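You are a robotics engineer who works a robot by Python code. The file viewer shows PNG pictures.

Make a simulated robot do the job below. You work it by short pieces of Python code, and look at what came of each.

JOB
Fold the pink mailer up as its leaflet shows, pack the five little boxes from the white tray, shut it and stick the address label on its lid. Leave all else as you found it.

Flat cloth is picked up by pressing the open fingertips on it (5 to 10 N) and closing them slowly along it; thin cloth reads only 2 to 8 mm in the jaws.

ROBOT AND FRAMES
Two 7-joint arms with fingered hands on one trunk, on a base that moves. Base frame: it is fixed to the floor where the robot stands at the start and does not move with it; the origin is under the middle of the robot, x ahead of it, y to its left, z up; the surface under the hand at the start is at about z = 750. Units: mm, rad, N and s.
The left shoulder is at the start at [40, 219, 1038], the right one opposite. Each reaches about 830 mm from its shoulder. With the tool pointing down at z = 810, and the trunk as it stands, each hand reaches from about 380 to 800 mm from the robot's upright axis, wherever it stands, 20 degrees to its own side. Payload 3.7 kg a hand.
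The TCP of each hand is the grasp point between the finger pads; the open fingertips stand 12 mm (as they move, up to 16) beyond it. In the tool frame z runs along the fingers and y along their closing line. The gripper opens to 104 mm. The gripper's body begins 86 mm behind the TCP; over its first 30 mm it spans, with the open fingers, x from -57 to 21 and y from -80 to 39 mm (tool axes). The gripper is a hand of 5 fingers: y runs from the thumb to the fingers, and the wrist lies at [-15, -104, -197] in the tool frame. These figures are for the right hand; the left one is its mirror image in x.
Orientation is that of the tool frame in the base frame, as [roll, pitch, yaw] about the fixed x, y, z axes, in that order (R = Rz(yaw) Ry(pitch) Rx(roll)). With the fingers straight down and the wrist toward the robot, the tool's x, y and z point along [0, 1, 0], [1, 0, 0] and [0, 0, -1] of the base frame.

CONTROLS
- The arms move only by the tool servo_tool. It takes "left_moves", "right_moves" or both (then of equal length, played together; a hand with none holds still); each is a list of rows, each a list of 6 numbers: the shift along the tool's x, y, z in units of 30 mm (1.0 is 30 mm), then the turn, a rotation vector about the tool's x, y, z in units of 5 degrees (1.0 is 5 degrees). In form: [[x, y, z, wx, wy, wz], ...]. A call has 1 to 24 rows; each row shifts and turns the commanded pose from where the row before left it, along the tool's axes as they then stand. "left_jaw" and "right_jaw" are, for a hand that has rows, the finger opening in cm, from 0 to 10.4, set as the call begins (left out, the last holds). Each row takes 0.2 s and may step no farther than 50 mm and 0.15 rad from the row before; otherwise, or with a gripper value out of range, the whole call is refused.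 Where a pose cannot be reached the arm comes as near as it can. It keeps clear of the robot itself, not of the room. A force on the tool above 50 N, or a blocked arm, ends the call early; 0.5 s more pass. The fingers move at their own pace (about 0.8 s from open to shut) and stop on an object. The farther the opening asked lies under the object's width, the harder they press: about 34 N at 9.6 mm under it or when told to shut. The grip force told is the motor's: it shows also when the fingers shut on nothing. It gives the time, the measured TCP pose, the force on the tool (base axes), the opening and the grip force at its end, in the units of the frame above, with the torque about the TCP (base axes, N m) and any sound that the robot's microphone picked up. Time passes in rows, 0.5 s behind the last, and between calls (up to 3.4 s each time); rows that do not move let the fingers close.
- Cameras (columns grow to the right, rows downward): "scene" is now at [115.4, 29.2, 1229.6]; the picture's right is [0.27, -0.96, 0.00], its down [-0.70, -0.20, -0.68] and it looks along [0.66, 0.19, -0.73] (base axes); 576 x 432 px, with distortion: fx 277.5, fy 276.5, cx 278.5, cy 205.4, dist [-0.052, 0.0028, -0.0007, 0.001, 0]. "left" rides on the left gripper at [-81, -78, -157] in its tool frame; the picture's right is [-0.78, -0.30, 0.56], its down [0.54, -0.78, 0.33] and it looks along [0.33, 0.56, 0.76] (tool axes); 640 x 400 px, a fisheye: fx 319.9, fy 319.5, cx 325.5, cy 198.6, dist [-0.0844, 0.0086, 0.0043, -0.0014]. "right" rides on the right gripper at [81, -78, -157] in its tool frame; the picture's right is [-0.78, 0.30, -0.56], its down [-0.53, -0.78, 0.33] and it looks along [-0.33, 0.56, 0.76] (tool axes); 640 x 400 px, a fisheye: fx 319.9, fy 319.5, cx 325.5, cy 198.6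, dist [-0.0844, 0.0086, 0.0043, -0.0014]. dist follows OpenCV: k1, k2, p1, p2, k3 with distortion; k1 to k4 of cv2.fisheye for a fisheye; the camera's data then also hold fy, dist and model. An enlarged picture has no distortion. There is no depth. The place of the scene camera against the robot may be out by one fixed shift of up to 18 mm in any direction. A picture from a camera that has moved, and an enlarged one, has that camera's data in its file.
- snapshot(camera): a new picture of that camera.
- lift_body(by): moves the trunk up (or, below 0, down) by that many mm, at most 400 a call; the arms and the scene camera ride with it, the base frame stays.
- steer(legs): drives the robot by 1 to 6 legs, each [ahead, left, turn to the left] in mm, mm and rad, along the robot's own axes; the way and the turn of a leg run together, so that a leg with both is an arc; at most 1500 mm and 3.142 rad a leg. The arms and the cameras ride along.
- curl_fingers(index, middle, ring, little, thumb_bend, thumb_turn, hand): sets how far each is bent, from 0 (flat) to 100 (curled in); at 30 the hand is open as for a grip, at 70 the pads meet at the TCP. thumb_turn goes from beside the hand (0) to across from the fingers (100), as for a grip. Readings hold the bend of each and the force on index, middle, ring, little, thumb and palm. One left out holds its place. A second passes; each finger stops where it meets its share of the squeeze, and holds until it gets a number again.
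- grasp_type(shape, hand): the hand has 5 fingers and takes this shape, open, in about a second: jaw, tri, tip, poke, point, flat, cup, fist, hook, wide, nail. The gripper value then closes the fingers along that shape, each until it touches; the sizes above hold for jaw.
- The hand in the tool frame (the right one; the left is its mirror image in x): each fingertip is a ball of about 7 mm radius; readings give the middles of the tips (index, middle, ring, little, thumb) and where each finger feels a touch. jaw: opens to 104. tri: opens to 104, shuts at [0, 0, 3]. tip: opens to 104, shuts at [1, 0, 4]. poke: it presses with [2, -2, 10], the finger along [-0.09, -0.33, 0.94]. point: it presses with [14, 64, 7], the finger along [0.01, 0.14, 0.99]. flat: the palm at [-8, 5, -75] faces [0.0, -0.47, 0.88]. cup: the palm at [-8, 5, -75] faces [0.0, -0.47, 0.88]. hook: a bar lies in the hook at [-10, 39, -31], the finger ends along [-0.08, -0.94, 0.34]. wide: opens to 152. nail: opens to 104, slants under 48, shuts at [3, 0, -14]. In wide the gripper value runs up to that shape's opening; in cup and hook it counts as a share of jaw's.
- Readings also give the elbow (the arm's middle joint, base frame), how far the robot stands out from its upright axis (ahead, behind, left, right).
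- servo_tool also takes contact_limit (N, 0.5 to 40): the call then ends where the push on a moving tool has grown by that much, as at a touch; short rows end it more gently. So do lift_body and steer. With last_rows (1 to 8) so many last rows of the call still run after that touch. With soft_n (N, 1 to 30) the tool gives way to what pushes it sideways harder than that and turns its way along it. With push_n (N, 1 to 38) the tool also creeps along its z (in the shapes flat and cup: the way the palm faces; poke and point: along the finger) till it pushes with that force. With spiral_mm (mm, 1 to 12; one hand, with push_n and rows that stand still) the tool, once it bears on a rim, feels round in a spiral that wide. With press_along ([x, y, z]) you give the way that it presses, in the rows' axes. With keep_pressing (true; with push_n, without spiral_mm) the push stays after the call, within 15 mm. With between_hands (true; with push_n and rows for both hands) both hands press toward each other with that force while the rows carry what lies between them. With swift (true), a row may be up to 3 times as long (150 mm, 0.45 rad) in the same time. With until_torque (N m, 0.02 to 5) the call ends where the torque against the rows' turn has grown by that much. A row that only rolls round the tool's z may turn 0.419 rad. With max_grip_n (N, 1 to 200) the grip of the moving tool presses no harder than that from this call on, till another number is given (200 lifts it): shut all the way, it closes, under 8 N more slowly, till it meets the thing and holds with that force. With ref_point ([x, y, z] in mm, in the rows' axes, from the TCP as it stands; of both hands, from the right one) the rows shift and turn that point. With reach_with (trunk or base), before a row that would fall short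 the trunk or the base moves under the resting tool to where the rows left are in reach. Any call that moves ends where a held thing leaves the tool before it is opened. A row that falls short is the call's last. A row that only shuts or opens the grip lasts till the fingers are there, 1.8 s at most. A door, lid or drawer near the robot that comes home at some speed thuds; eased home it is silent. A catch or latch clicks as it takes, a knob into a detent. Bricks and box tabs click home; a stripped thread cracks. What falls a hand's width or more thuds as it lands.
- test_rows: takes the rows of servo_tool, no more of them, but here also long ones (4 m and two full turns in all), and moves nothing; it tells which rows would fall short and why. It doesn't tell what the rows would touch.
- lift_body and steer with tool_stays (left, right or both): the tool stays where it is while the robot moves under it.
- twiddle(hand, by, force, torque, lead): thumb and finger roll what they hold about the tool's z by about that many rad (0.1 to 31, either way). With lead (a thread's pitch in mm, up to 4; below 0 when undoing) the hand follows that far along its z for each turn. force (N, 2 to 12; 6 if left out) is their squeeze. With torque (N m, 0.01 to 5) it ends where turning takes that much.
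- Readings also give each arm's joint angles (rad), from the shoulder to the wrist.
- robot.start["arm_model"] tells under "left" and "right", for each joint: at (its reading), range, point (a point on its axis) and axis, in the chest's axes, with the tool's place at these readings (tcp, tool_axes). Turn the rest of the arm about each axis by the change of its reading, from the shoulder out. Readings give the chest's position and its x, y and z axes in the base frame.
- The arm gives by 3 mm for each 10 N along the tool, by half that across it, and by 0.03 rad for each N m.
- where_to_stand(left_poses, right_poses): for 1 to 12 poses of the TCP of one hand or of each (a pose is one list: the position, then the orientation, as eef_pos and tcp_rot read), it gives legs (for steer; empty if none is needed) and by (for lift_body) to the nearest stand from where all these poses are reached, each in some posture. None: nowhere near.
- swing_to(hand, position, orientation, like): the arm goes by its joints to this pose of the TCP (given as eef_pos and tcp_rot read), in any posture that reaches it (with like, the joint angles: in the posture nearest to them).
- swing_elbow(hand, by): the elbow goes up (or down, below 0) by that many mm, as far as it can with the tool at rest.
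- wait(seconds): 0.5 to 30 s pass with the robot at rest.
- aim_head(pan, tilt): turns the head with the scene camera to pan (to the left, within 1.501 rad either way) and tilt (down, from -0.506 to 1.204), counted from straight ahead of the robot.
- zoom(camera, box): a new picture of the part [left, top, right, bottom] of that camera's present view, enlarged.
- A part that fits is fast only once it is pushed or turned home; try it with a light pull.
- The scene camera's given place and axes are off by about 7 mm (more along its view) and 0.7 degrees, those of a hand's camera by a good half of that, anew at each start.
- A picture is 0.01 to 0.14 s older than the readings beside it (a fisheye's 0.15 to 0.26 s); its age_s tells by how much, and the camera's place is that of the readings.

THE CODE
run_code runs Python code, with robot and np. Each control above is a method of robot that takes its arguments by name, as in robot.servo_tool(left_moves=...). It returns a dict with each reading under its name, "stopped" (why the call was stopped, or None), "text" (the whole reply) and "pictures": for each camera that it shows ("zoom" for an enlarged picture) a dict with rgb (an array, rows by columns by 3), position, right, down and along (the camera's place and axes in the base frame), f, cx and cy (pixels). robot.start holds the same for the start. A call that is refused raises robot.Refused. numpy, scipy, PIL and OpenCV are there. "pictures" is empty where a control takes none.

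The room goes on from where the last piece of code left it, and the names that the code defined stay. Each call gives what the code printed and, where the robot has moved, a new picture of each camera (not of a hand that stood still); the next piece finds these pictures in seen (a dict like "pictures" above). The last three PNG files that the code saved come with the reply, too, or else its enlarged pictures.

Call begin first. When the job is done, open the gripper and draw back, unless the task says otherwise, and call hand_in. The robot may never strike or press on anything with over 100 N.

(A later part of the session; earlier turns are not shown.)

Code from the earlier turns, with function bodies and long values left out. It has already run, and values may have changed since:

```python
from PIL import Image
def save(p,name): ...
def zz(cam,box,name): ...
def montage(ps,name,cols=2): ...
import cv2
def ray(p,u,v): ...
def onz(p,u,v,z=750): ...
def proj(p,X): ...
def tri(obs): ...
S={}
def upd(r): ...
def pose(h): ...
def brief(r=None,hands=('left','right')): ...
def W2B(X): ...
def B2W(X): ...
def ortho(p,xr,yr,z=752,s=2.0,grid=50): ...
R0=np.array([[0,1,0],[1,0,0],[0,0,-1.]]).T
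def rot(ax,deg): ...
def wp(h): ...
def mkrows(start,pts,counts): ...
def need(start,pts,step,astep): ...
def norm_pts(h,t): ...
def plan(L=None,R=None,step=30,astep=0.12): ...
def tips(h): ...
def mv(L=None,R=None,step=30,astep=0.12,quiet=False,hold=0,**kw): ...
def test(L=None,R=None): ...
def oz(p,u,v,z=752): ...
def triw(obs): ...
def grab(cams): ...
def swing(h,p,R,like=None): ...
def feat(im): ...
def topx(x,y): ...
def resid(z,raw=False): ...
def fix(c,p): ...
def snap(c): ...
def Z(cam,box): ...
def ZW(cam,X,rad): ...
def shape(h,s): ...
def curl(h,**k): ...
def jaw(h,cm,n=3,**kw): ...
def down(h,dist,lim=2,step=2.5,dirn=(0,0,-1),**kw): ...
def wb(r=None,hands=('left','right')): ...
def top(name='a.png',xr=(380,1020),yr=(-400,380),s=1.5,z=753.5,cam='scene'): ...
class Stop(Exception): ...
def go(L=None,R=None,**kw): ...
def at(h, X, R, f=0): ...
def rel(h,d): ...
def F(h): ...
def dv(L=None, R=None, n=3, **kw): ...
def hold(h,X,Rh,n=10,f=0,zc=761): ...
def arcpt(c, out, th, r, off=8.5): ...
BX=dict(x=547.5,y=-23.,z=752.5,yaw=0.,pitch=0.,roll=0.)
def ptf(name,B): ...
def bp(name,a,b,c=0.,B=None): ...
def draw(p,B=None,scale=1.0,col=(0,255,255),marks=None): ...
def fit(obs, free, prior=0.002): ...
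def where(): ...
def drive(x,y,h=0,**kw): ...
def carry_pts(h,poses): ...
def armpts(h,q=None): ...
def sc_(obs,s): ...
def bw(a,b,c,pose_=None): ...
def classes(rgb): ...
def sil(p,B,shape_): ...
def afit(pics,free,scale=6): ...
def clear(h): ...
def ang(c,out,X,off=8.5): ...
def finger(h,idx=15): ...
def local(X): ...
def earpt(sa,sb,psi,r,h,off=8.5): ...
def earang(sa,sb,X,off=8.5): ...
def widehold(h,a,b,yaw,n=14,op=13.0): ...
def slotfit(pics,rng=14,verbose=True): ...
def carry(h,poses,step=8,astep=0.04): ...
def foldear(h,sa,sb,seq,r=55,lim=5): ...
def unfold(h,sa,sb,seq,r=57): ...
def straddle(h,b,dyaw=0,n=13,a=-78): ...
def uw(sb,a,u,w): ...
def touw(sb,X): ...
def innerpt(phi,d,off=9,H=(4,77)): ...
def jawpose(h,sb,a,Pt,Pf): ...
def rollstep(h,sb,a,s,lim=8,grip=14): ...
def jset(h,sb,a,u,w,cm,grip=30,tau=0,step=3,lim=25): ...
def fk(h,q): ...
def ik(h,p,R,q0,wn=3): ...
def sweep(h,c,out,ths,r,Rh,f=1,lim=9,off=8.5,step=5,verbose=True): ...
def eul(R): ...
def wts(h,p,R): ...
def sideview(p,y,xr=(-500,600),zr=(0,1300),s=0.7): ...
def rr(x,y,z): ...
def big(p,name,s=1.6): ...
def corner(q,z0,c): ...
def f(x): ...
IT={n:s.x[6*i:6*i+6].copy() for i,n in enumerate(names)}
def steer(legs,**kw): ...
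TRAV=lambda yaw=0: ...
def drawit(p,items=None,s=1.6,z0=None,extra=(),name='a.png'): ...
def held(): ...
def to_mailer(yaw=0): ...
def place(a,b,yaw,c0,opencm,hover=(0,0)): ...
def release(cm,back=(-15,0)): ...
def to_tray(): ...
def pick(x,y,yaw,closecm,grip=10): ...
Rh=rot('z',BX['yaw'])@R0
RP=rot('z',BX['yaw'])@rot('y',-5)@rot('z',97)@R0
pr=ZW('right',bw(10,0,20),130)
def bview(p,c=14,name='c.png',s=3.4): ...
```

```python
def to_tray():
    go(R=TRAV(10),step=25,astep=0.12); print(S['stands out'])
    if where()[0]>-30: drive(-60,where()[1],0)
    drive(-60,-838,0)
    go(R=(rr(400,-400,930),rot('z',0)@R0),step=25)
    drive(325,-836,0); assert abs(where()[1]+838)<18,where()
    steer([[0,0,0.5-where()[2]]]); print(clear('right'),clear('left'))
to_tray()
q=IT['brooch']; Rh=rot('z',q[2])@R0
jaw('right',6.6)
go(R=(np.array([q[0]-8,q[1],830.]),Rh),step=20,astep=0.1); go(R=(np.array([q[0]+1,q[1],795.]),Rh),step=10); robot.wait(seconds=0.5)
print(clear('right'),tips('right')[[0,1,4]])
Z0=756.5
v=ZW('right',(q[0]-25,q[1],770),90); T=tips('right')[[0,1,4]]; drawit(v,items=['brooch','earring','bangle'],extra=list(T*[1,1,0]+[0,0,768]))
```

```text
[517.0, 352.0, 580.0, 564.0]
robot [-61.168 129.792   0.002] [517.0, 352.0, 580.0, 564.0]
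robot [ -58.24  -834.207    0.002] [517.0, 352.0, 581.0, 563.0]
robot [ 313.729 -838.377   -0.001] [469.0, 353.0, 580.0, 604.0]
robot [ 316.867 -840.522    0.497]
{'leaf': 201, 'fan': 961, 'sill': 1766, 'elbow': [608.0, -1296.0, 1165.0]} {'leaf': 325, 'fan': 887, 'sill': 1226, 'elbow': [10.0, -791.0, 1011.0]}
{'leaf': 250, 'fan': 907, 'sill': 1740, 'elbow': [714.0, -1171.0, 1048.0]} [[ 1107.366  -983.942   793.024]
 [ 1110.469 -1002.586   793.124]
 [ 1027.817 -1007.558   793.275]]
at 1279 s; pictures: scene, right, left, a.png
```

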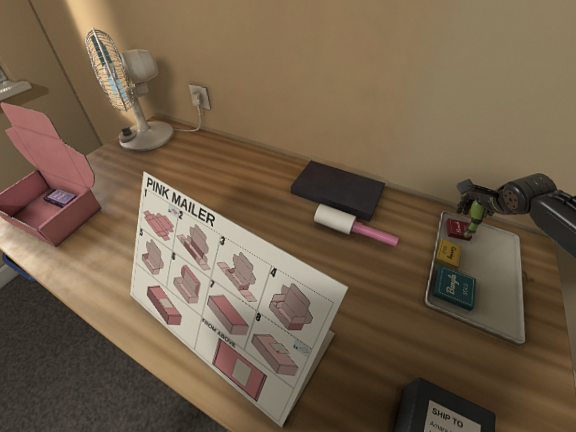

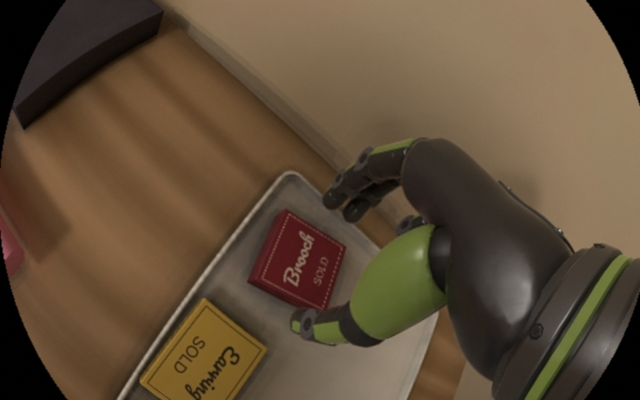

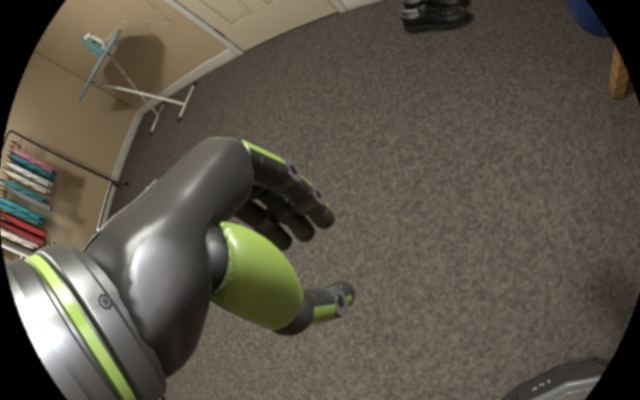

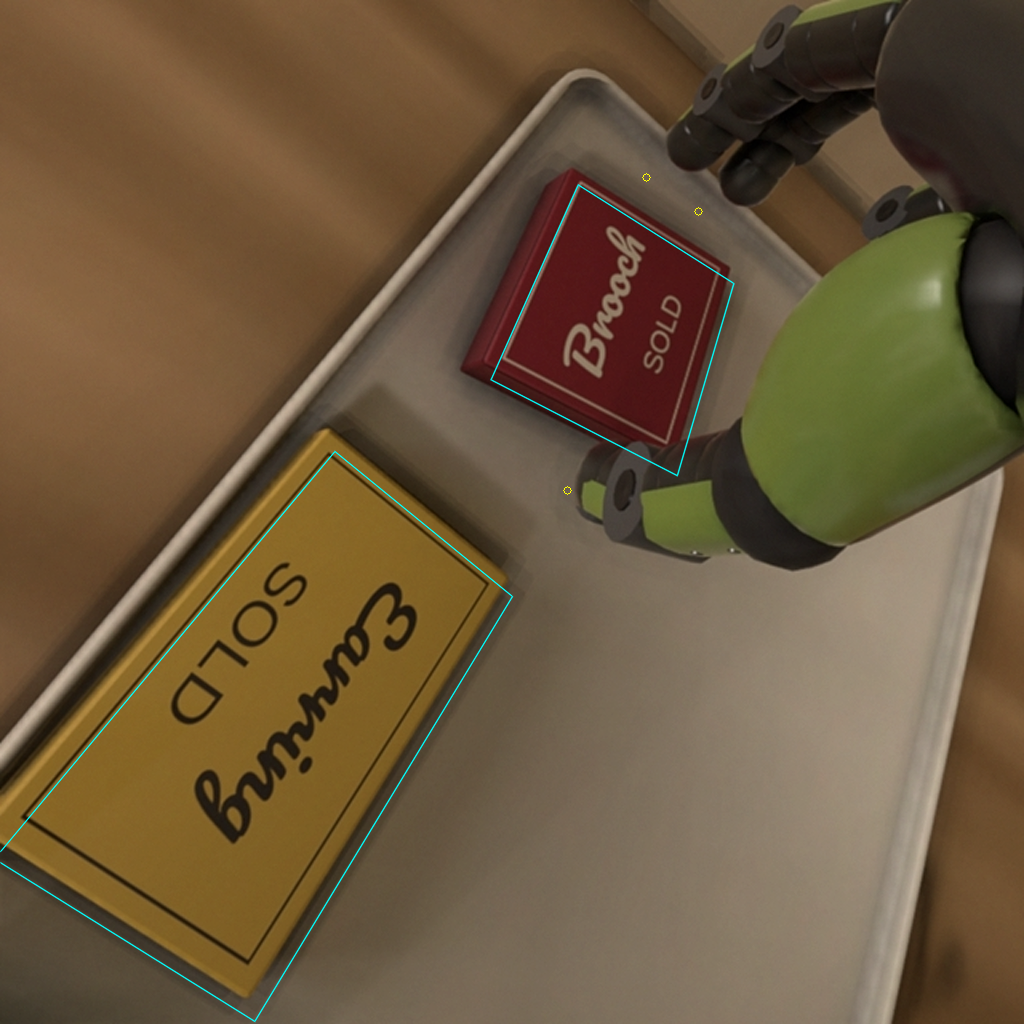

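```python
pick(q[0]+1.0,q[1]+4,q[2],4.0)
```

```text
pre [1067.956 -994.276  779.8  ]
STOP: stopped in row 15 (right hand): the force on the tool changed by as much as was asked; the commanded pose now 
R [1069.2 -995.4  765.9] z [ 0.  0. -1.] y [0.99 0.16 0.  ] F [-0.2  0.   1.6] w 65.7 ff [0.1, 2.4, 0.0, 0.1, 0.0, 0.0]
[[ 1107.68   -979.648   762.233]
 [ 1110.671  -998.31    762.276]
 [ 1027.99  -1002.786   762.29 ]] [0.1, 2.4, 0.0, 0.1, 0.0, 0.0]
held 48.9 [5.3, 5.4, 0.0, 0.0, 9.4, 0.0]
[0.658 1.121 0.9  ]
held 49.4 [5.3, 4.2, 0.1, 0.1, 9.7, 0.0]
[-0.36, 0.0, -0.16]
at 1291 s; pictures: scene, right, a.png, b.png
```

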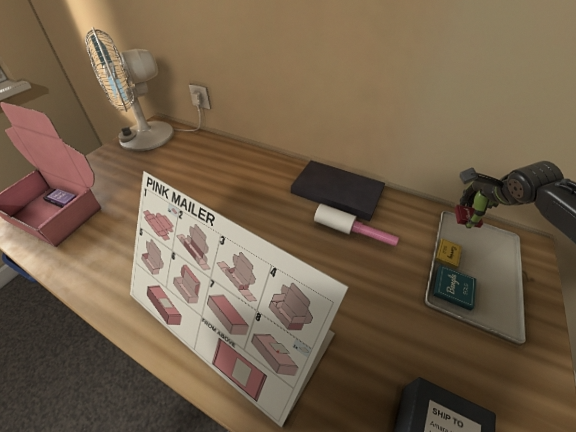

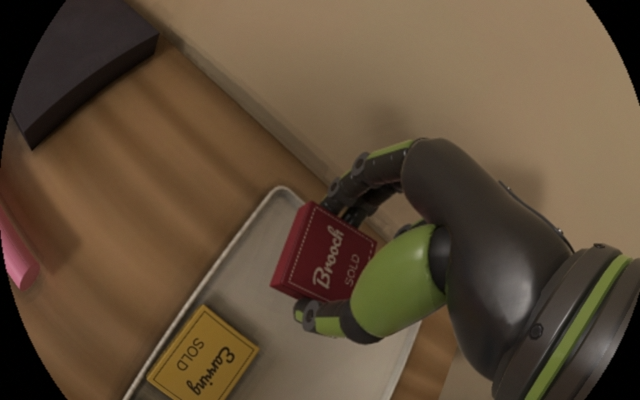

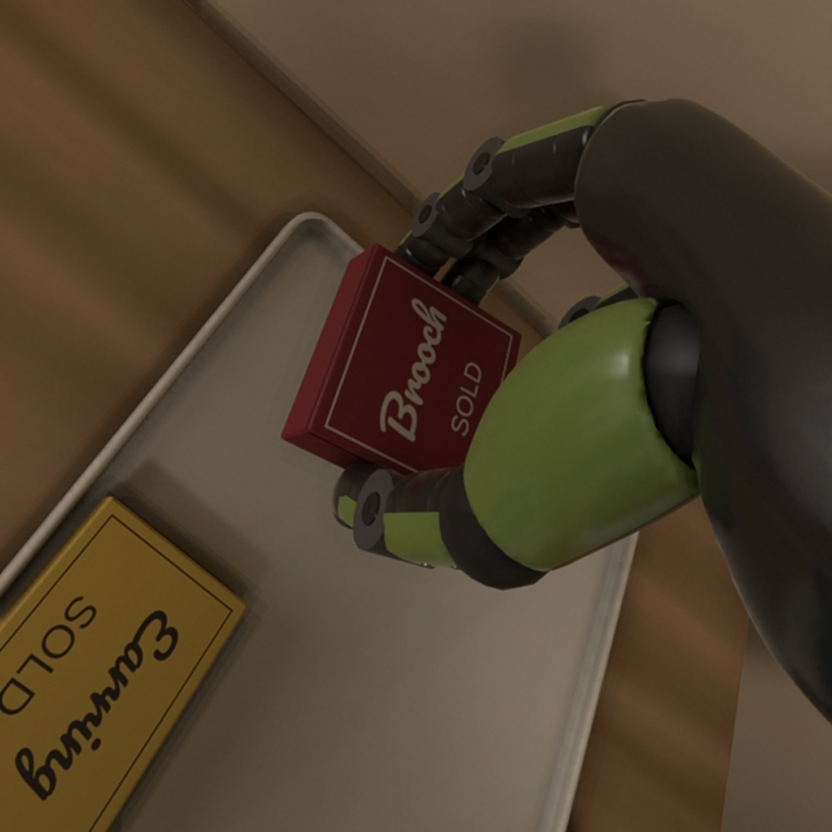

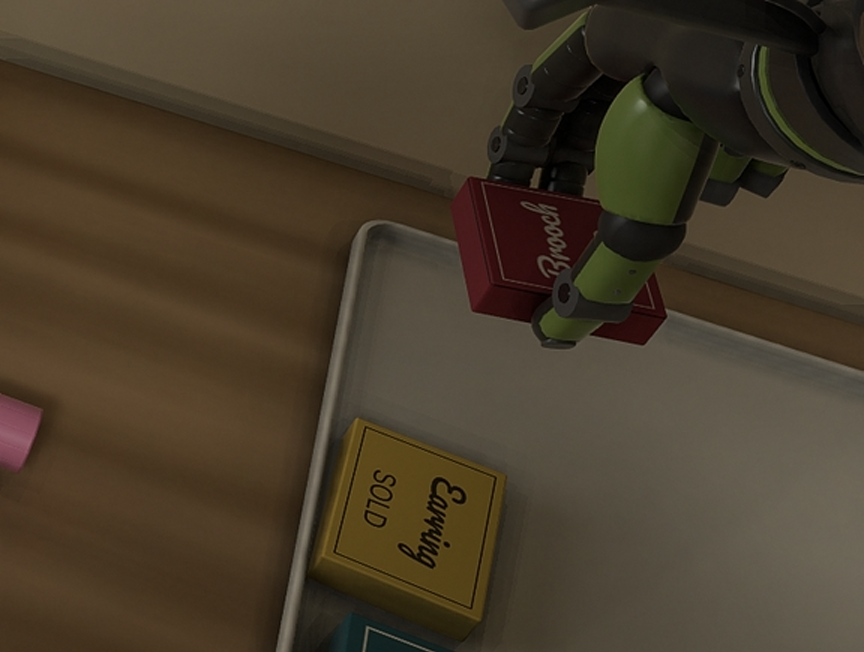

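```python
to_mailer(45); drive(60,130,0)
place(-8,-36,90,0,6.2,hover=(-15,0))
pr=ZW('right',bw(-10,-40,20),110); Image.fromarray(draw(pr,scale=1.5)).save('b.png')
```

```text
{'leaf': 258, 'fan': 1005, 'sill': 1792, 'elbow': [592.0, -1303.0, 1181.0]}
robot [ 316.726 -843.026   -0.009]
robot [ -55.055 -832.321   -0.012] [466.0, 353.0, 580.0, 595.0]
held 49.0 [5.4, 4.2, 0.1, 0.1, 9.6, 0.0]
[506.0, 352.0, 580.0, 575.0]
robot [-64.611 133.392  -0.008] [506.0, 352.0, 582.0, 572.0]
held 48.5 [5.6, 4.4, 0.0, 0.1, 9.9, 0.0]
robot [ 61.327 130.995  -0.005] [506.0, 352.0, 580.0, 575.0]
held 48.5 [5.5, 4.3, 0.1, 0.0, 9.8, 0.1]
STOP: stopped in row 12 (right hand): the force on the tool changed by as much as was asked; the commanded pose now 
R [579.   34.5 765.2] z [-0. -0. -1.] y [-0.08  1.   -0.  ] F [-0.5  0.2  0.5] w 48.3 ff [5.8, 5.1, 0.0, 0.1, 9.8, 0.0]
tcp [ -9.586 -37.356  12.7  ] [-0.482  0.167  0.5  ]
held 48.3 [5.8, 5.1, 0.0, 0.1, 9.8, 0.0]
at 1320 s; pictures: scene, right, left, b.png
```

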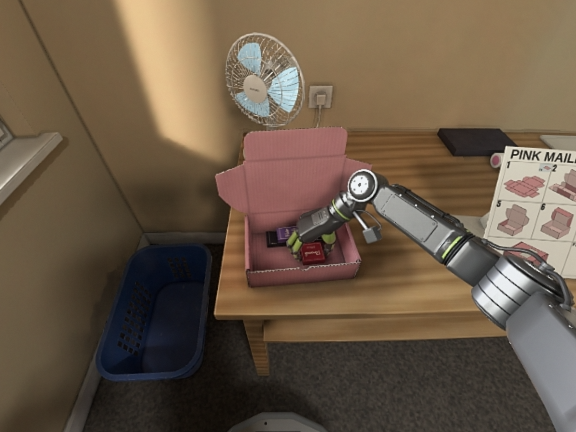

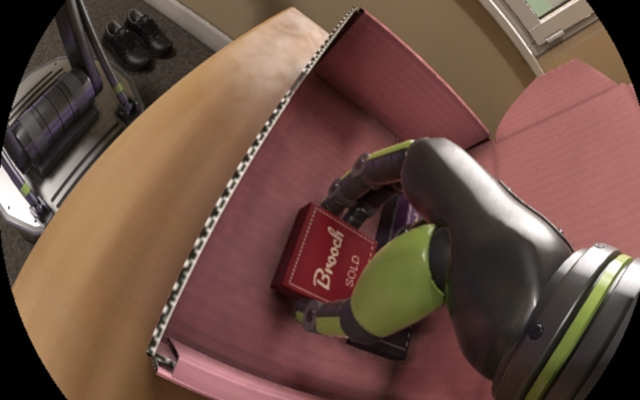

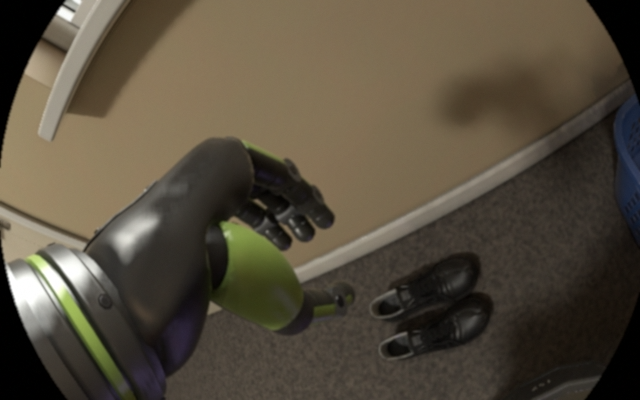

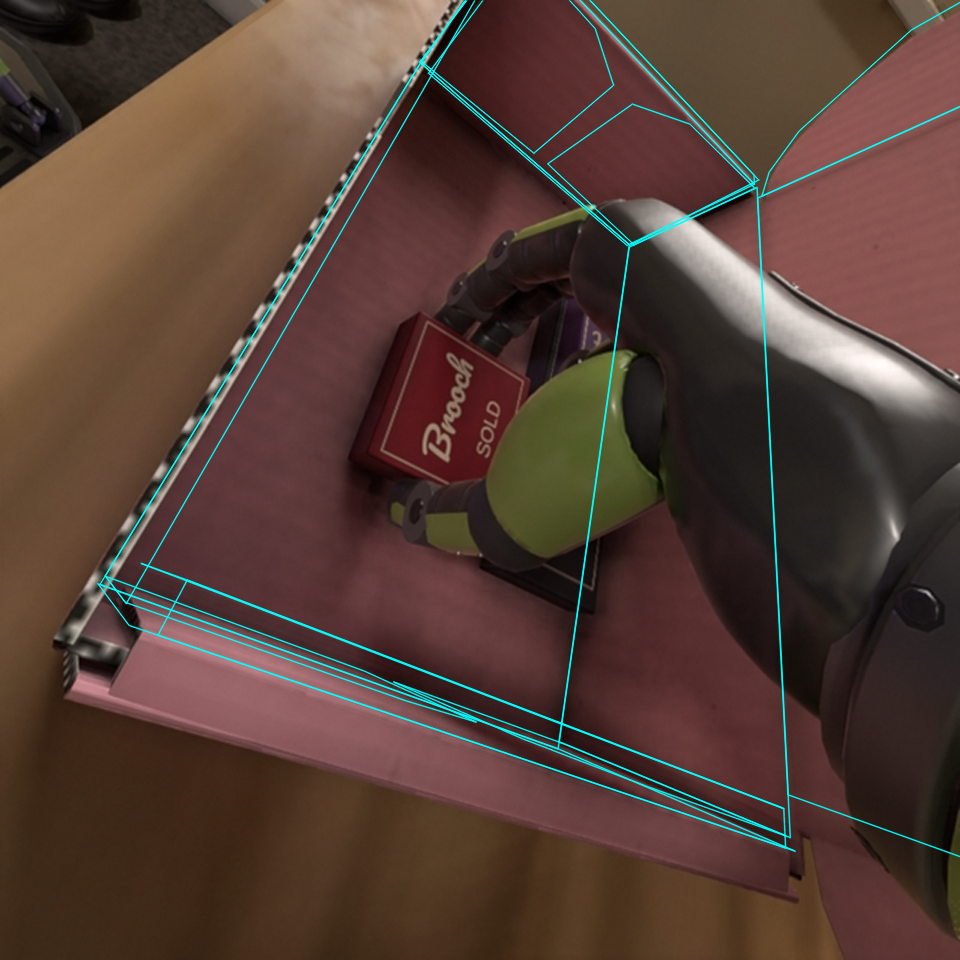

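```python
Rh=wp('right')[1]
go(R=(bw(-8,-37,15),Rh),step=2); go(R=(bw(-8,-51,15),Rh),step=3,contact_limit=2)
r=down('right',5,lim=2.0,step=1.0,quiet=True); print('tcp',local(wp('right')[0]))
release(6.0,back=(-15,10))
go(R=(bw(-50,-40,145),rot('z',20)@R0),step=15); robot.wait(seconds=0.5)
pr=ZW('right',bw(10,0,20),130); bview(pr); p=snap('scene'); pz_=ZW('scene',bw(0,0,60),200); Image.fromarray(draw(pz_,scale=2)).save('b.png')
to_tray()
q=IT['bangle']; Rh=rot('z',q[2])@R0
jaw('right',8.8)
go(R=(np.array([q[0],q[1]+3,830.]),Rh),step=20,astep=0.1); go(R=(np.array([q[0]+1,q[1]+3,792.]),Rh),step=10); robot.wait(seconds=0.5)
print(clear('right'),tips('right')[[0,1,4]])
v=ZW('right',(q[0]+10,q[1],770),95); T=tips('right')[[0,1,4]]; drawit(v,items=['earring','bangle'],extra=list(T*[1,1,0]+[0,0,769]))
```

```text
STOP: stopped in row 4 (right hand): the force on the tool changed by as much as was asked; the commanded pose now l
R [580.5  22.2 765.5] z [-0. -0. -1.] y [-0.08  1.   -0.  ] F [0.4 0.7 0.7] w 48.2 ff [5.6, 5.1, 0.0, 0.0, 9.6, 0.0]
tcp [ -9.099 -49.74   13.   ]
held 61.5 [0.1, 0.5, 0.1, 0.0, 0.0, 0.0]
[519.0, 353.0, 580.0, 559.0]
robot [-62.705 126.671  -0.006] [520.0, 353.0, 580.0, 559.0]
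robot [ -58.448 -844.574   -0.017] [520.0, 353.0, 580.0, 560.0]
robot [ 315.456 -833.87    -0.013] [471.0, 351.0, 580.0, 604.0]
robot [ 316.338 -834.798    0.498]
{'leaf': 203, 'fan': 968, 'sill': 1773, 'elbow': [601.0, -1295.0, 1178.0]} {'leaf': 324, 'fan': 884, 'sill': 1222, 'elbow': [9.0, -787.0, 1009.0]}
{'leaf': 213, 'fan': 910, 'sill': 1725, 'elbow': [645.0, -1261.0, 1084.0]} [[  932.924  -993.844   788.269]
 [  932.413 -1011.238   787.469]
 [  828.898 -1000.194   789.538]]
at 1354 s; pictures: scene, right, left, c.png, b.png, a.png
```

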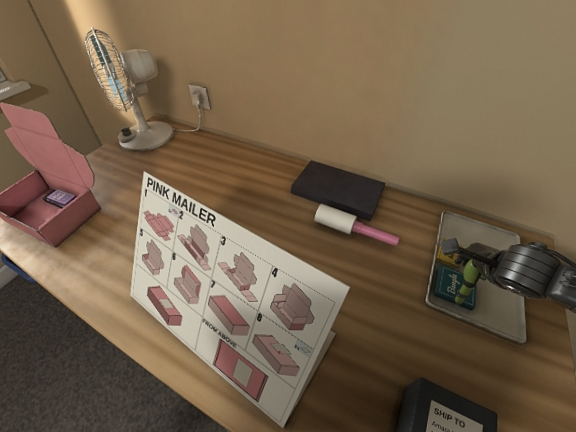

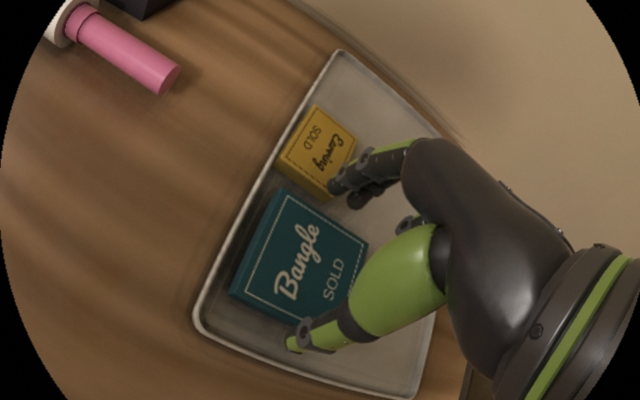

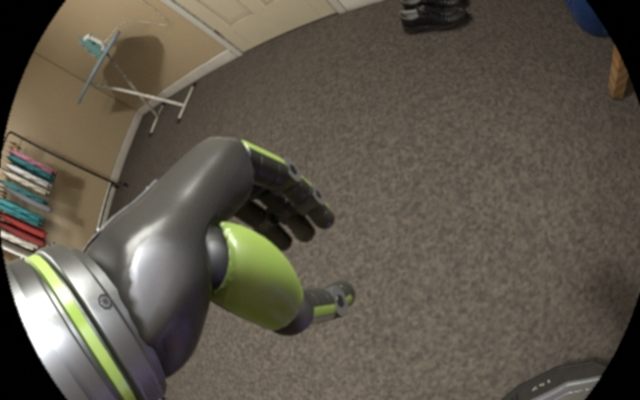

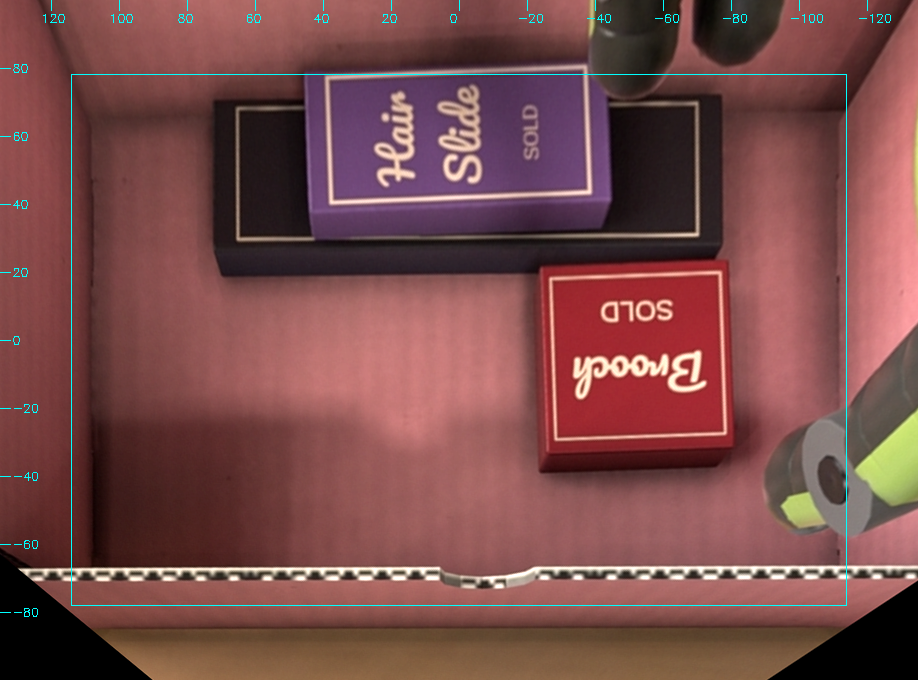

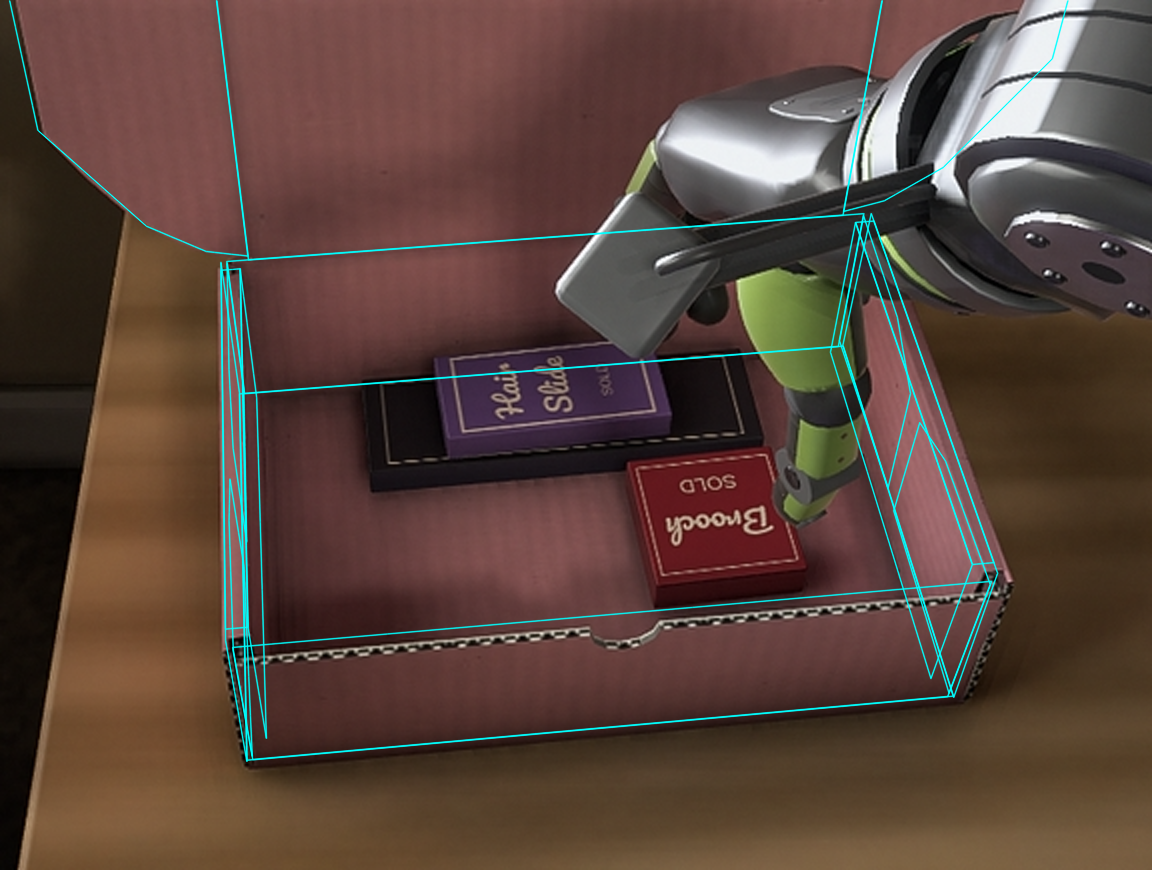

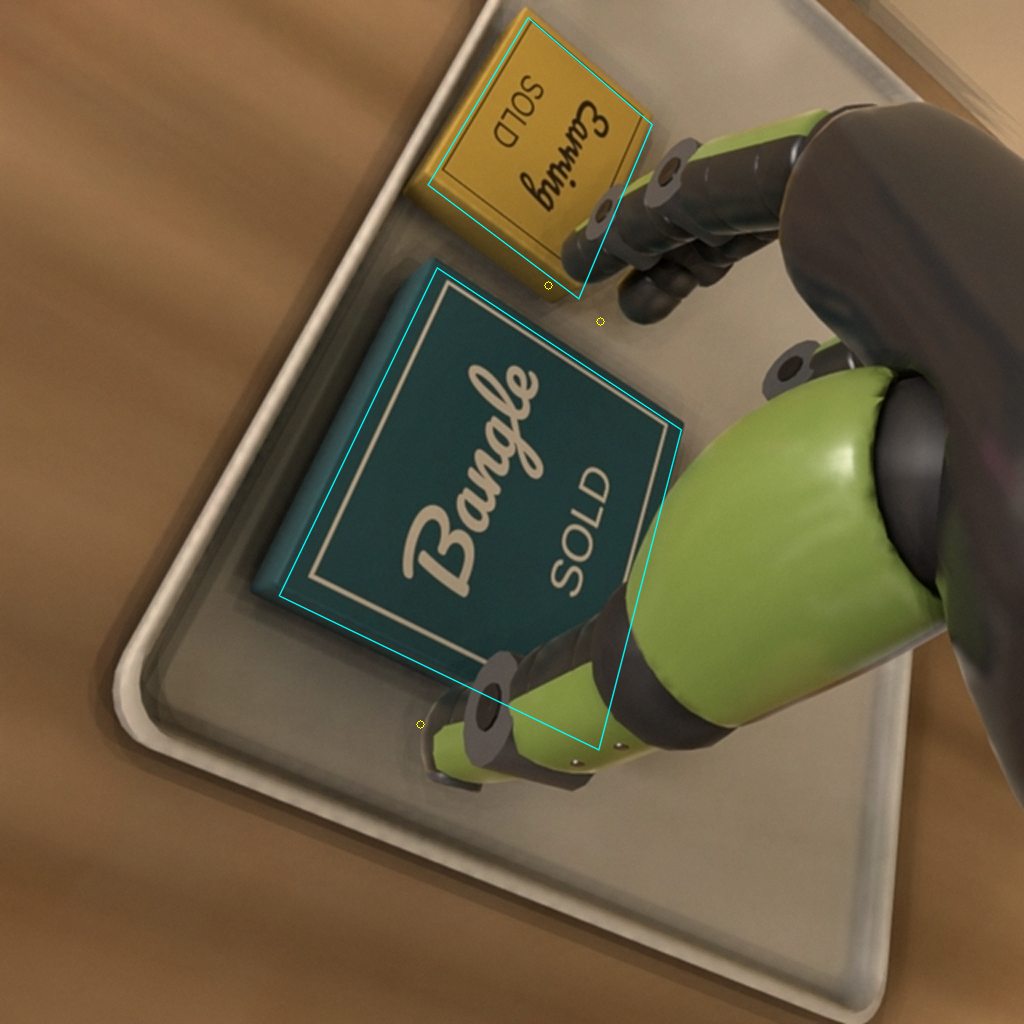

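```python
pick(q[0]-0.5,q[1]-10,q[2],6.4,grip=12)
```

```text
pre [  876.822 -1011.016   777.6  ]
[[  930.074 -1006.79    762.7  ]
 [  929.568 -1024.186   761.968]
 [  826.041 -1013.137   763.255]] [0.0, 1.6, 0.0, 0.1, 0.1, 0.0]
held 75.0 [5.9, 6.5, 0.0, 0.0, 12.0, 0.1]
[ 0.725 -0.604  2.5  ]
held 74.7 [5.8, 5.2, 0.0, 0.0, 11.1, 0.1]
[-0.23, -0.25, -0.28]
at 1365 s; pictures: scene, right, a.png, b.png
```

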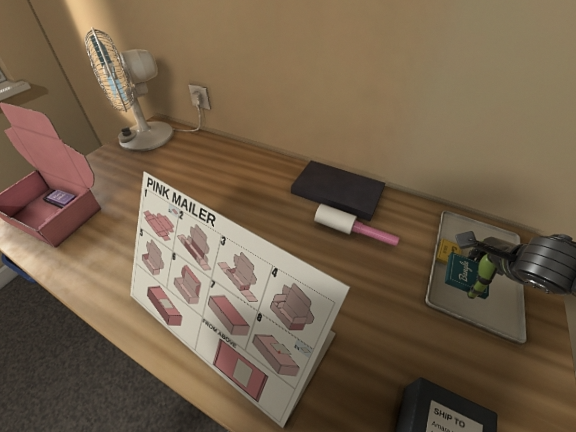

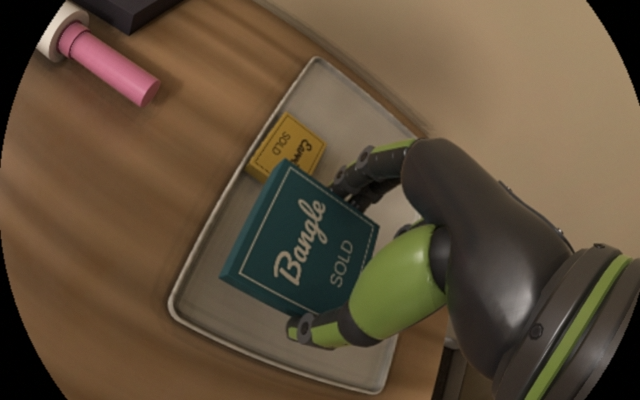

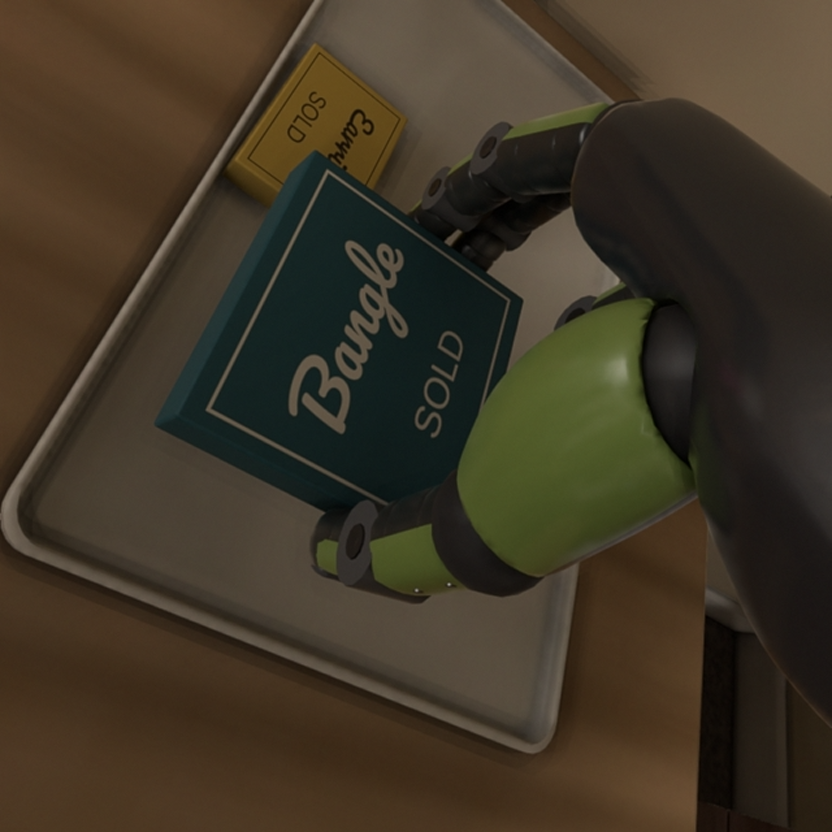

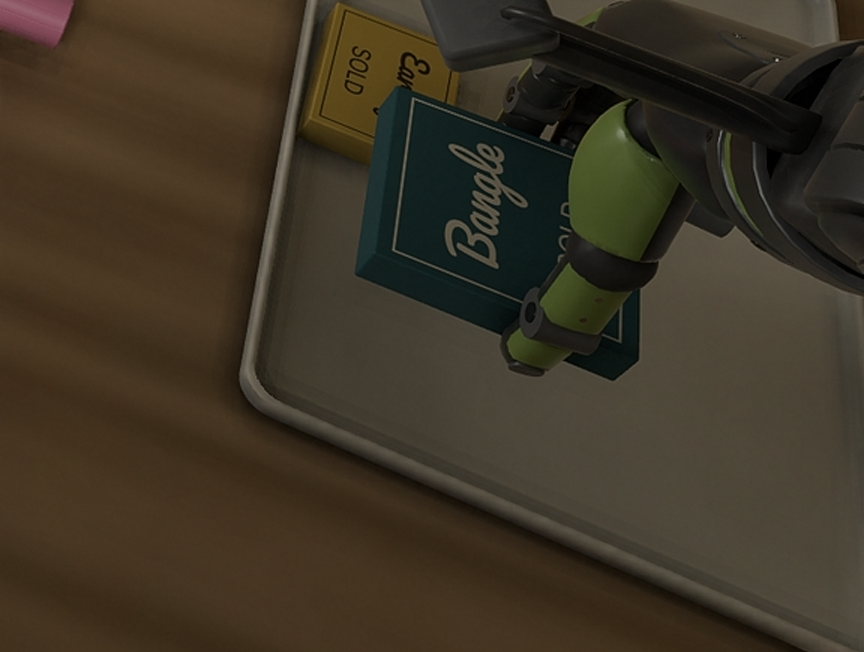

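```python
to_mailer(45); drive(70,130,0)
Rh=rot('z',BX['yaw']+90)@R0
go(R=(bw(-15,34,130),Rh),step=18,astep=0.1); go(R=(bw(-6,35,100),Rh),step=10,contact_limit=2.5); go(R=(bw(-6,35,45),Rh),step=8,contact_limit=2.5); held()
robot.wait(seconds=0.5)
pr=ZW('right',bw(-10,35,20),120); Image.fromarray(draw(pr,scale=1.5)).save('b.png')
pz_=ZW('scene',bw(0,0,40),150); big(pz_,'a.png',1.8)
```

```text
{'leaf': 255, 'fan': 1005, 'sill': 1790, 'elbow': [592.0, -1299.0, 1190.0]}
robot [ 319.139 -834.979    0.001]
robot [ -66.021 -838.693   -0.001] [471.0, 355.0, 580.0, 595.0]
held 75.8 [6.0, 5.7, 0.0, 0.0, 11.7, 0.1]
[511.0, 354.0, 580.0, 570.0]
robot [-68.663 117.797   0.015] [511.0, 354.0, 580.0, 571.0]
held 75.1 [5.9, 5.4, 0.1, 0.0, 11.2, 0.1]
robot [ 76.152 127.957   0.012] [511.0, 354.0, 581.0, 570.0]
held 74.4 [5.9, 5.6, 0.0, 0.0, 11.6, 0.0]
at 1392 s; pictures: scene, right, left, b.png, a.png
```

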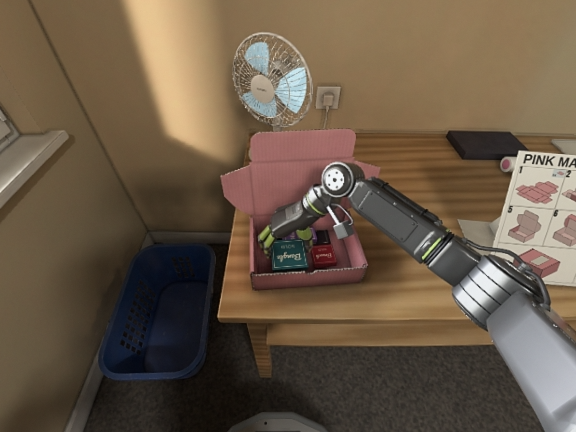

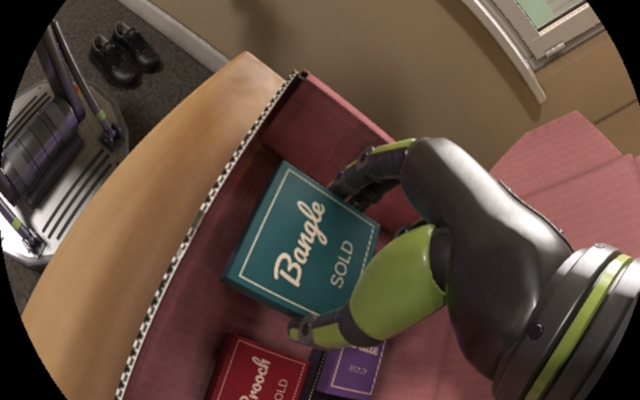

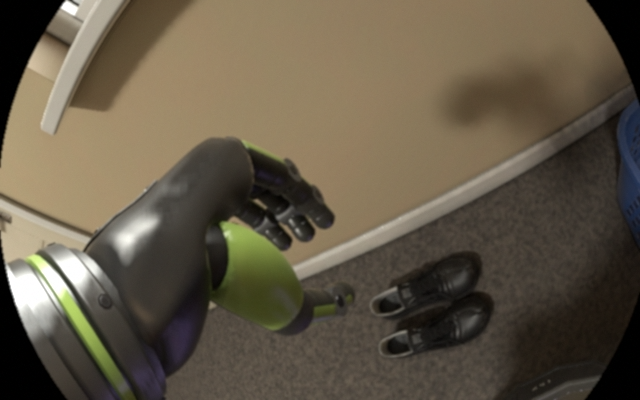

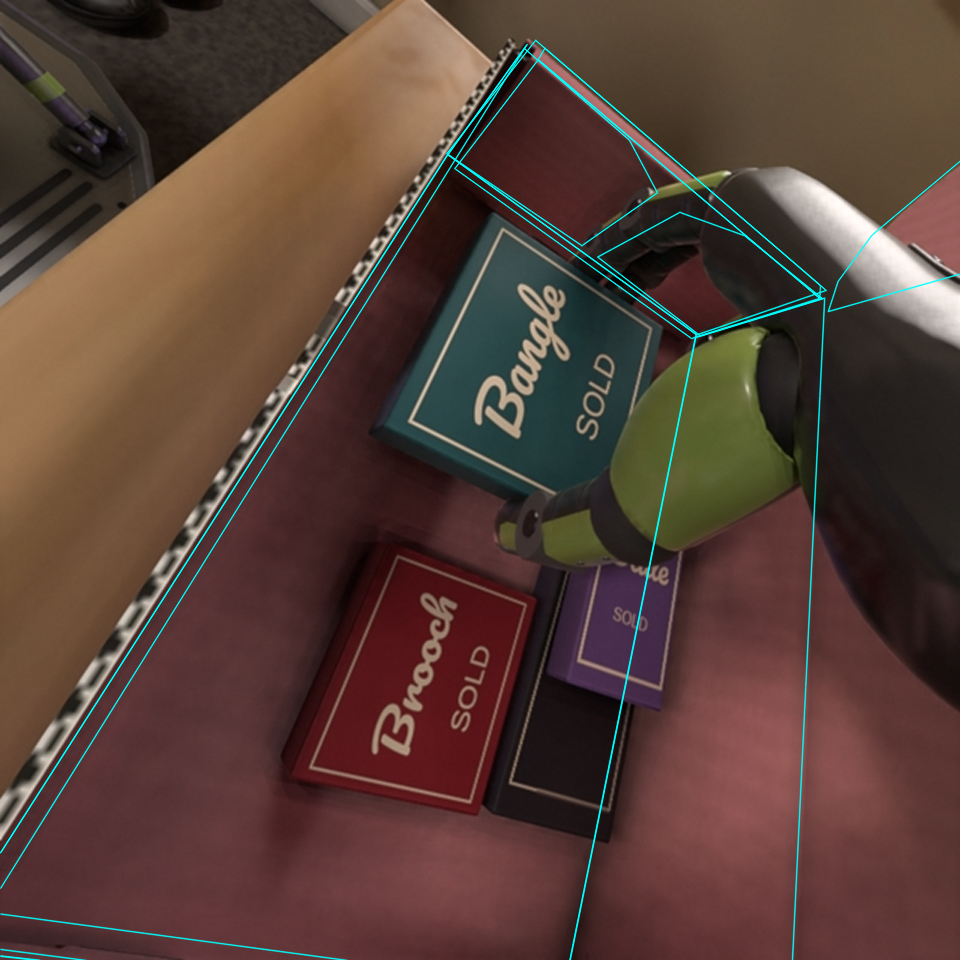

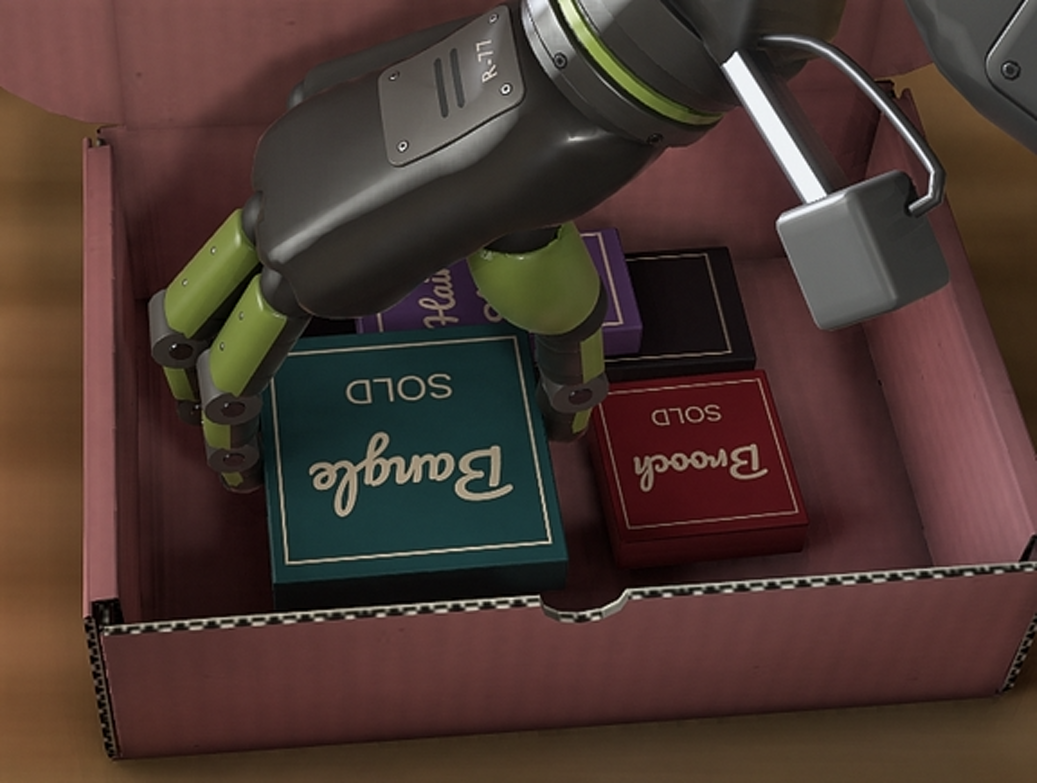

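```python
go(R=(bw(-5,40,24),Rh),step=4,contact_limit=2.5)
r=down('right',16,lim=2.0,step=1.2,quiet=True); l=local(wp('right')[0]); print('tcp',l,F('right')); held()
assert l[2]<16
release(8.6,back=(-15,-5))
go(R=(bw(-50,-40,145),rot('z',20)@R0),step=15); robot.wait(seconds=0.5)
pr=ZW('right',bw(10,0,20),130); bview(pr)
to_tray()
q=IT['earring']; Rh=rot('z',q[2])@R0
jaw('right',8.6)
go(R=(np.array([q[0],q[1]+2,830.]),Rh),step=20,astep=0.1); go(R=(np.array([q[0]+2,q[1]+2,792.]),Rh),step=10); robot.wait(seconds=0.5)
print(clear('right'),tips('right')[[0,1,4]])
v=ZW('right',(q[0],q[1],770),85); T=tips('right')[[0,1,4]]; drawit(v,items=['earring'],extra=list(T*[1,1,0]+[0,0,769]))
```

```text
STOP: stopped in row 14 (right hand): the force on the tool changed by as much as was asked; the commanded pose now 
R [577.1 111.7 763.9] z [ 0.  0. -1.] y [-0.08  1.    0.  ] F [ 1.  -0.1  1.8] w 75.4 ff [5.7, 6.6, 0.0, 0.0, 11.4, 0.1]
tcp [-5.559 39.741 11.4  ] [ 0.991 -0.136  1.8  ]
held 75.4 [5.7, 6.6, 0.0, 0.0, 11.4, 0.1]
held 83.5 [0.0, 0.5, 0.0, 0.0, 0.2, 0.0]
[530.0, 350.0, 581.0, 553.0]
robot [-62.996 130.446   0.01 ] [530.0, 350.0, 581.0, 553.0]
robot [ -67.637 -828.379   -0.002] [530.0, 350.0, 581.0, 552.0]
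robot [ 327.543 -835.524   -0.007] [469.0, 351.0, 580.0, 604.0]
robot [ 323.877 -835.022    0.506]
{'leaf': 206, 'fan': 962, 'sill': 1769, 'elbow': [615.0, -1291.0, 1200.0]} {'leaf': 317, 'fan': 877, 'sill': 1224, 'elbow': [22.0, -787.0, 1013.0]}
{'leaf': 249, 'fan': 870, 'sill': 1698, 'elbow': [678.0, -1209.0, 1022.0]} [[1023.369 -973.726  788.453]
 [1022.509 -990.307  787.785]
 [ 921.639 -974.932  789.332]]
at 1430 s; pictures: scene, right, left, c.png, a.png
```

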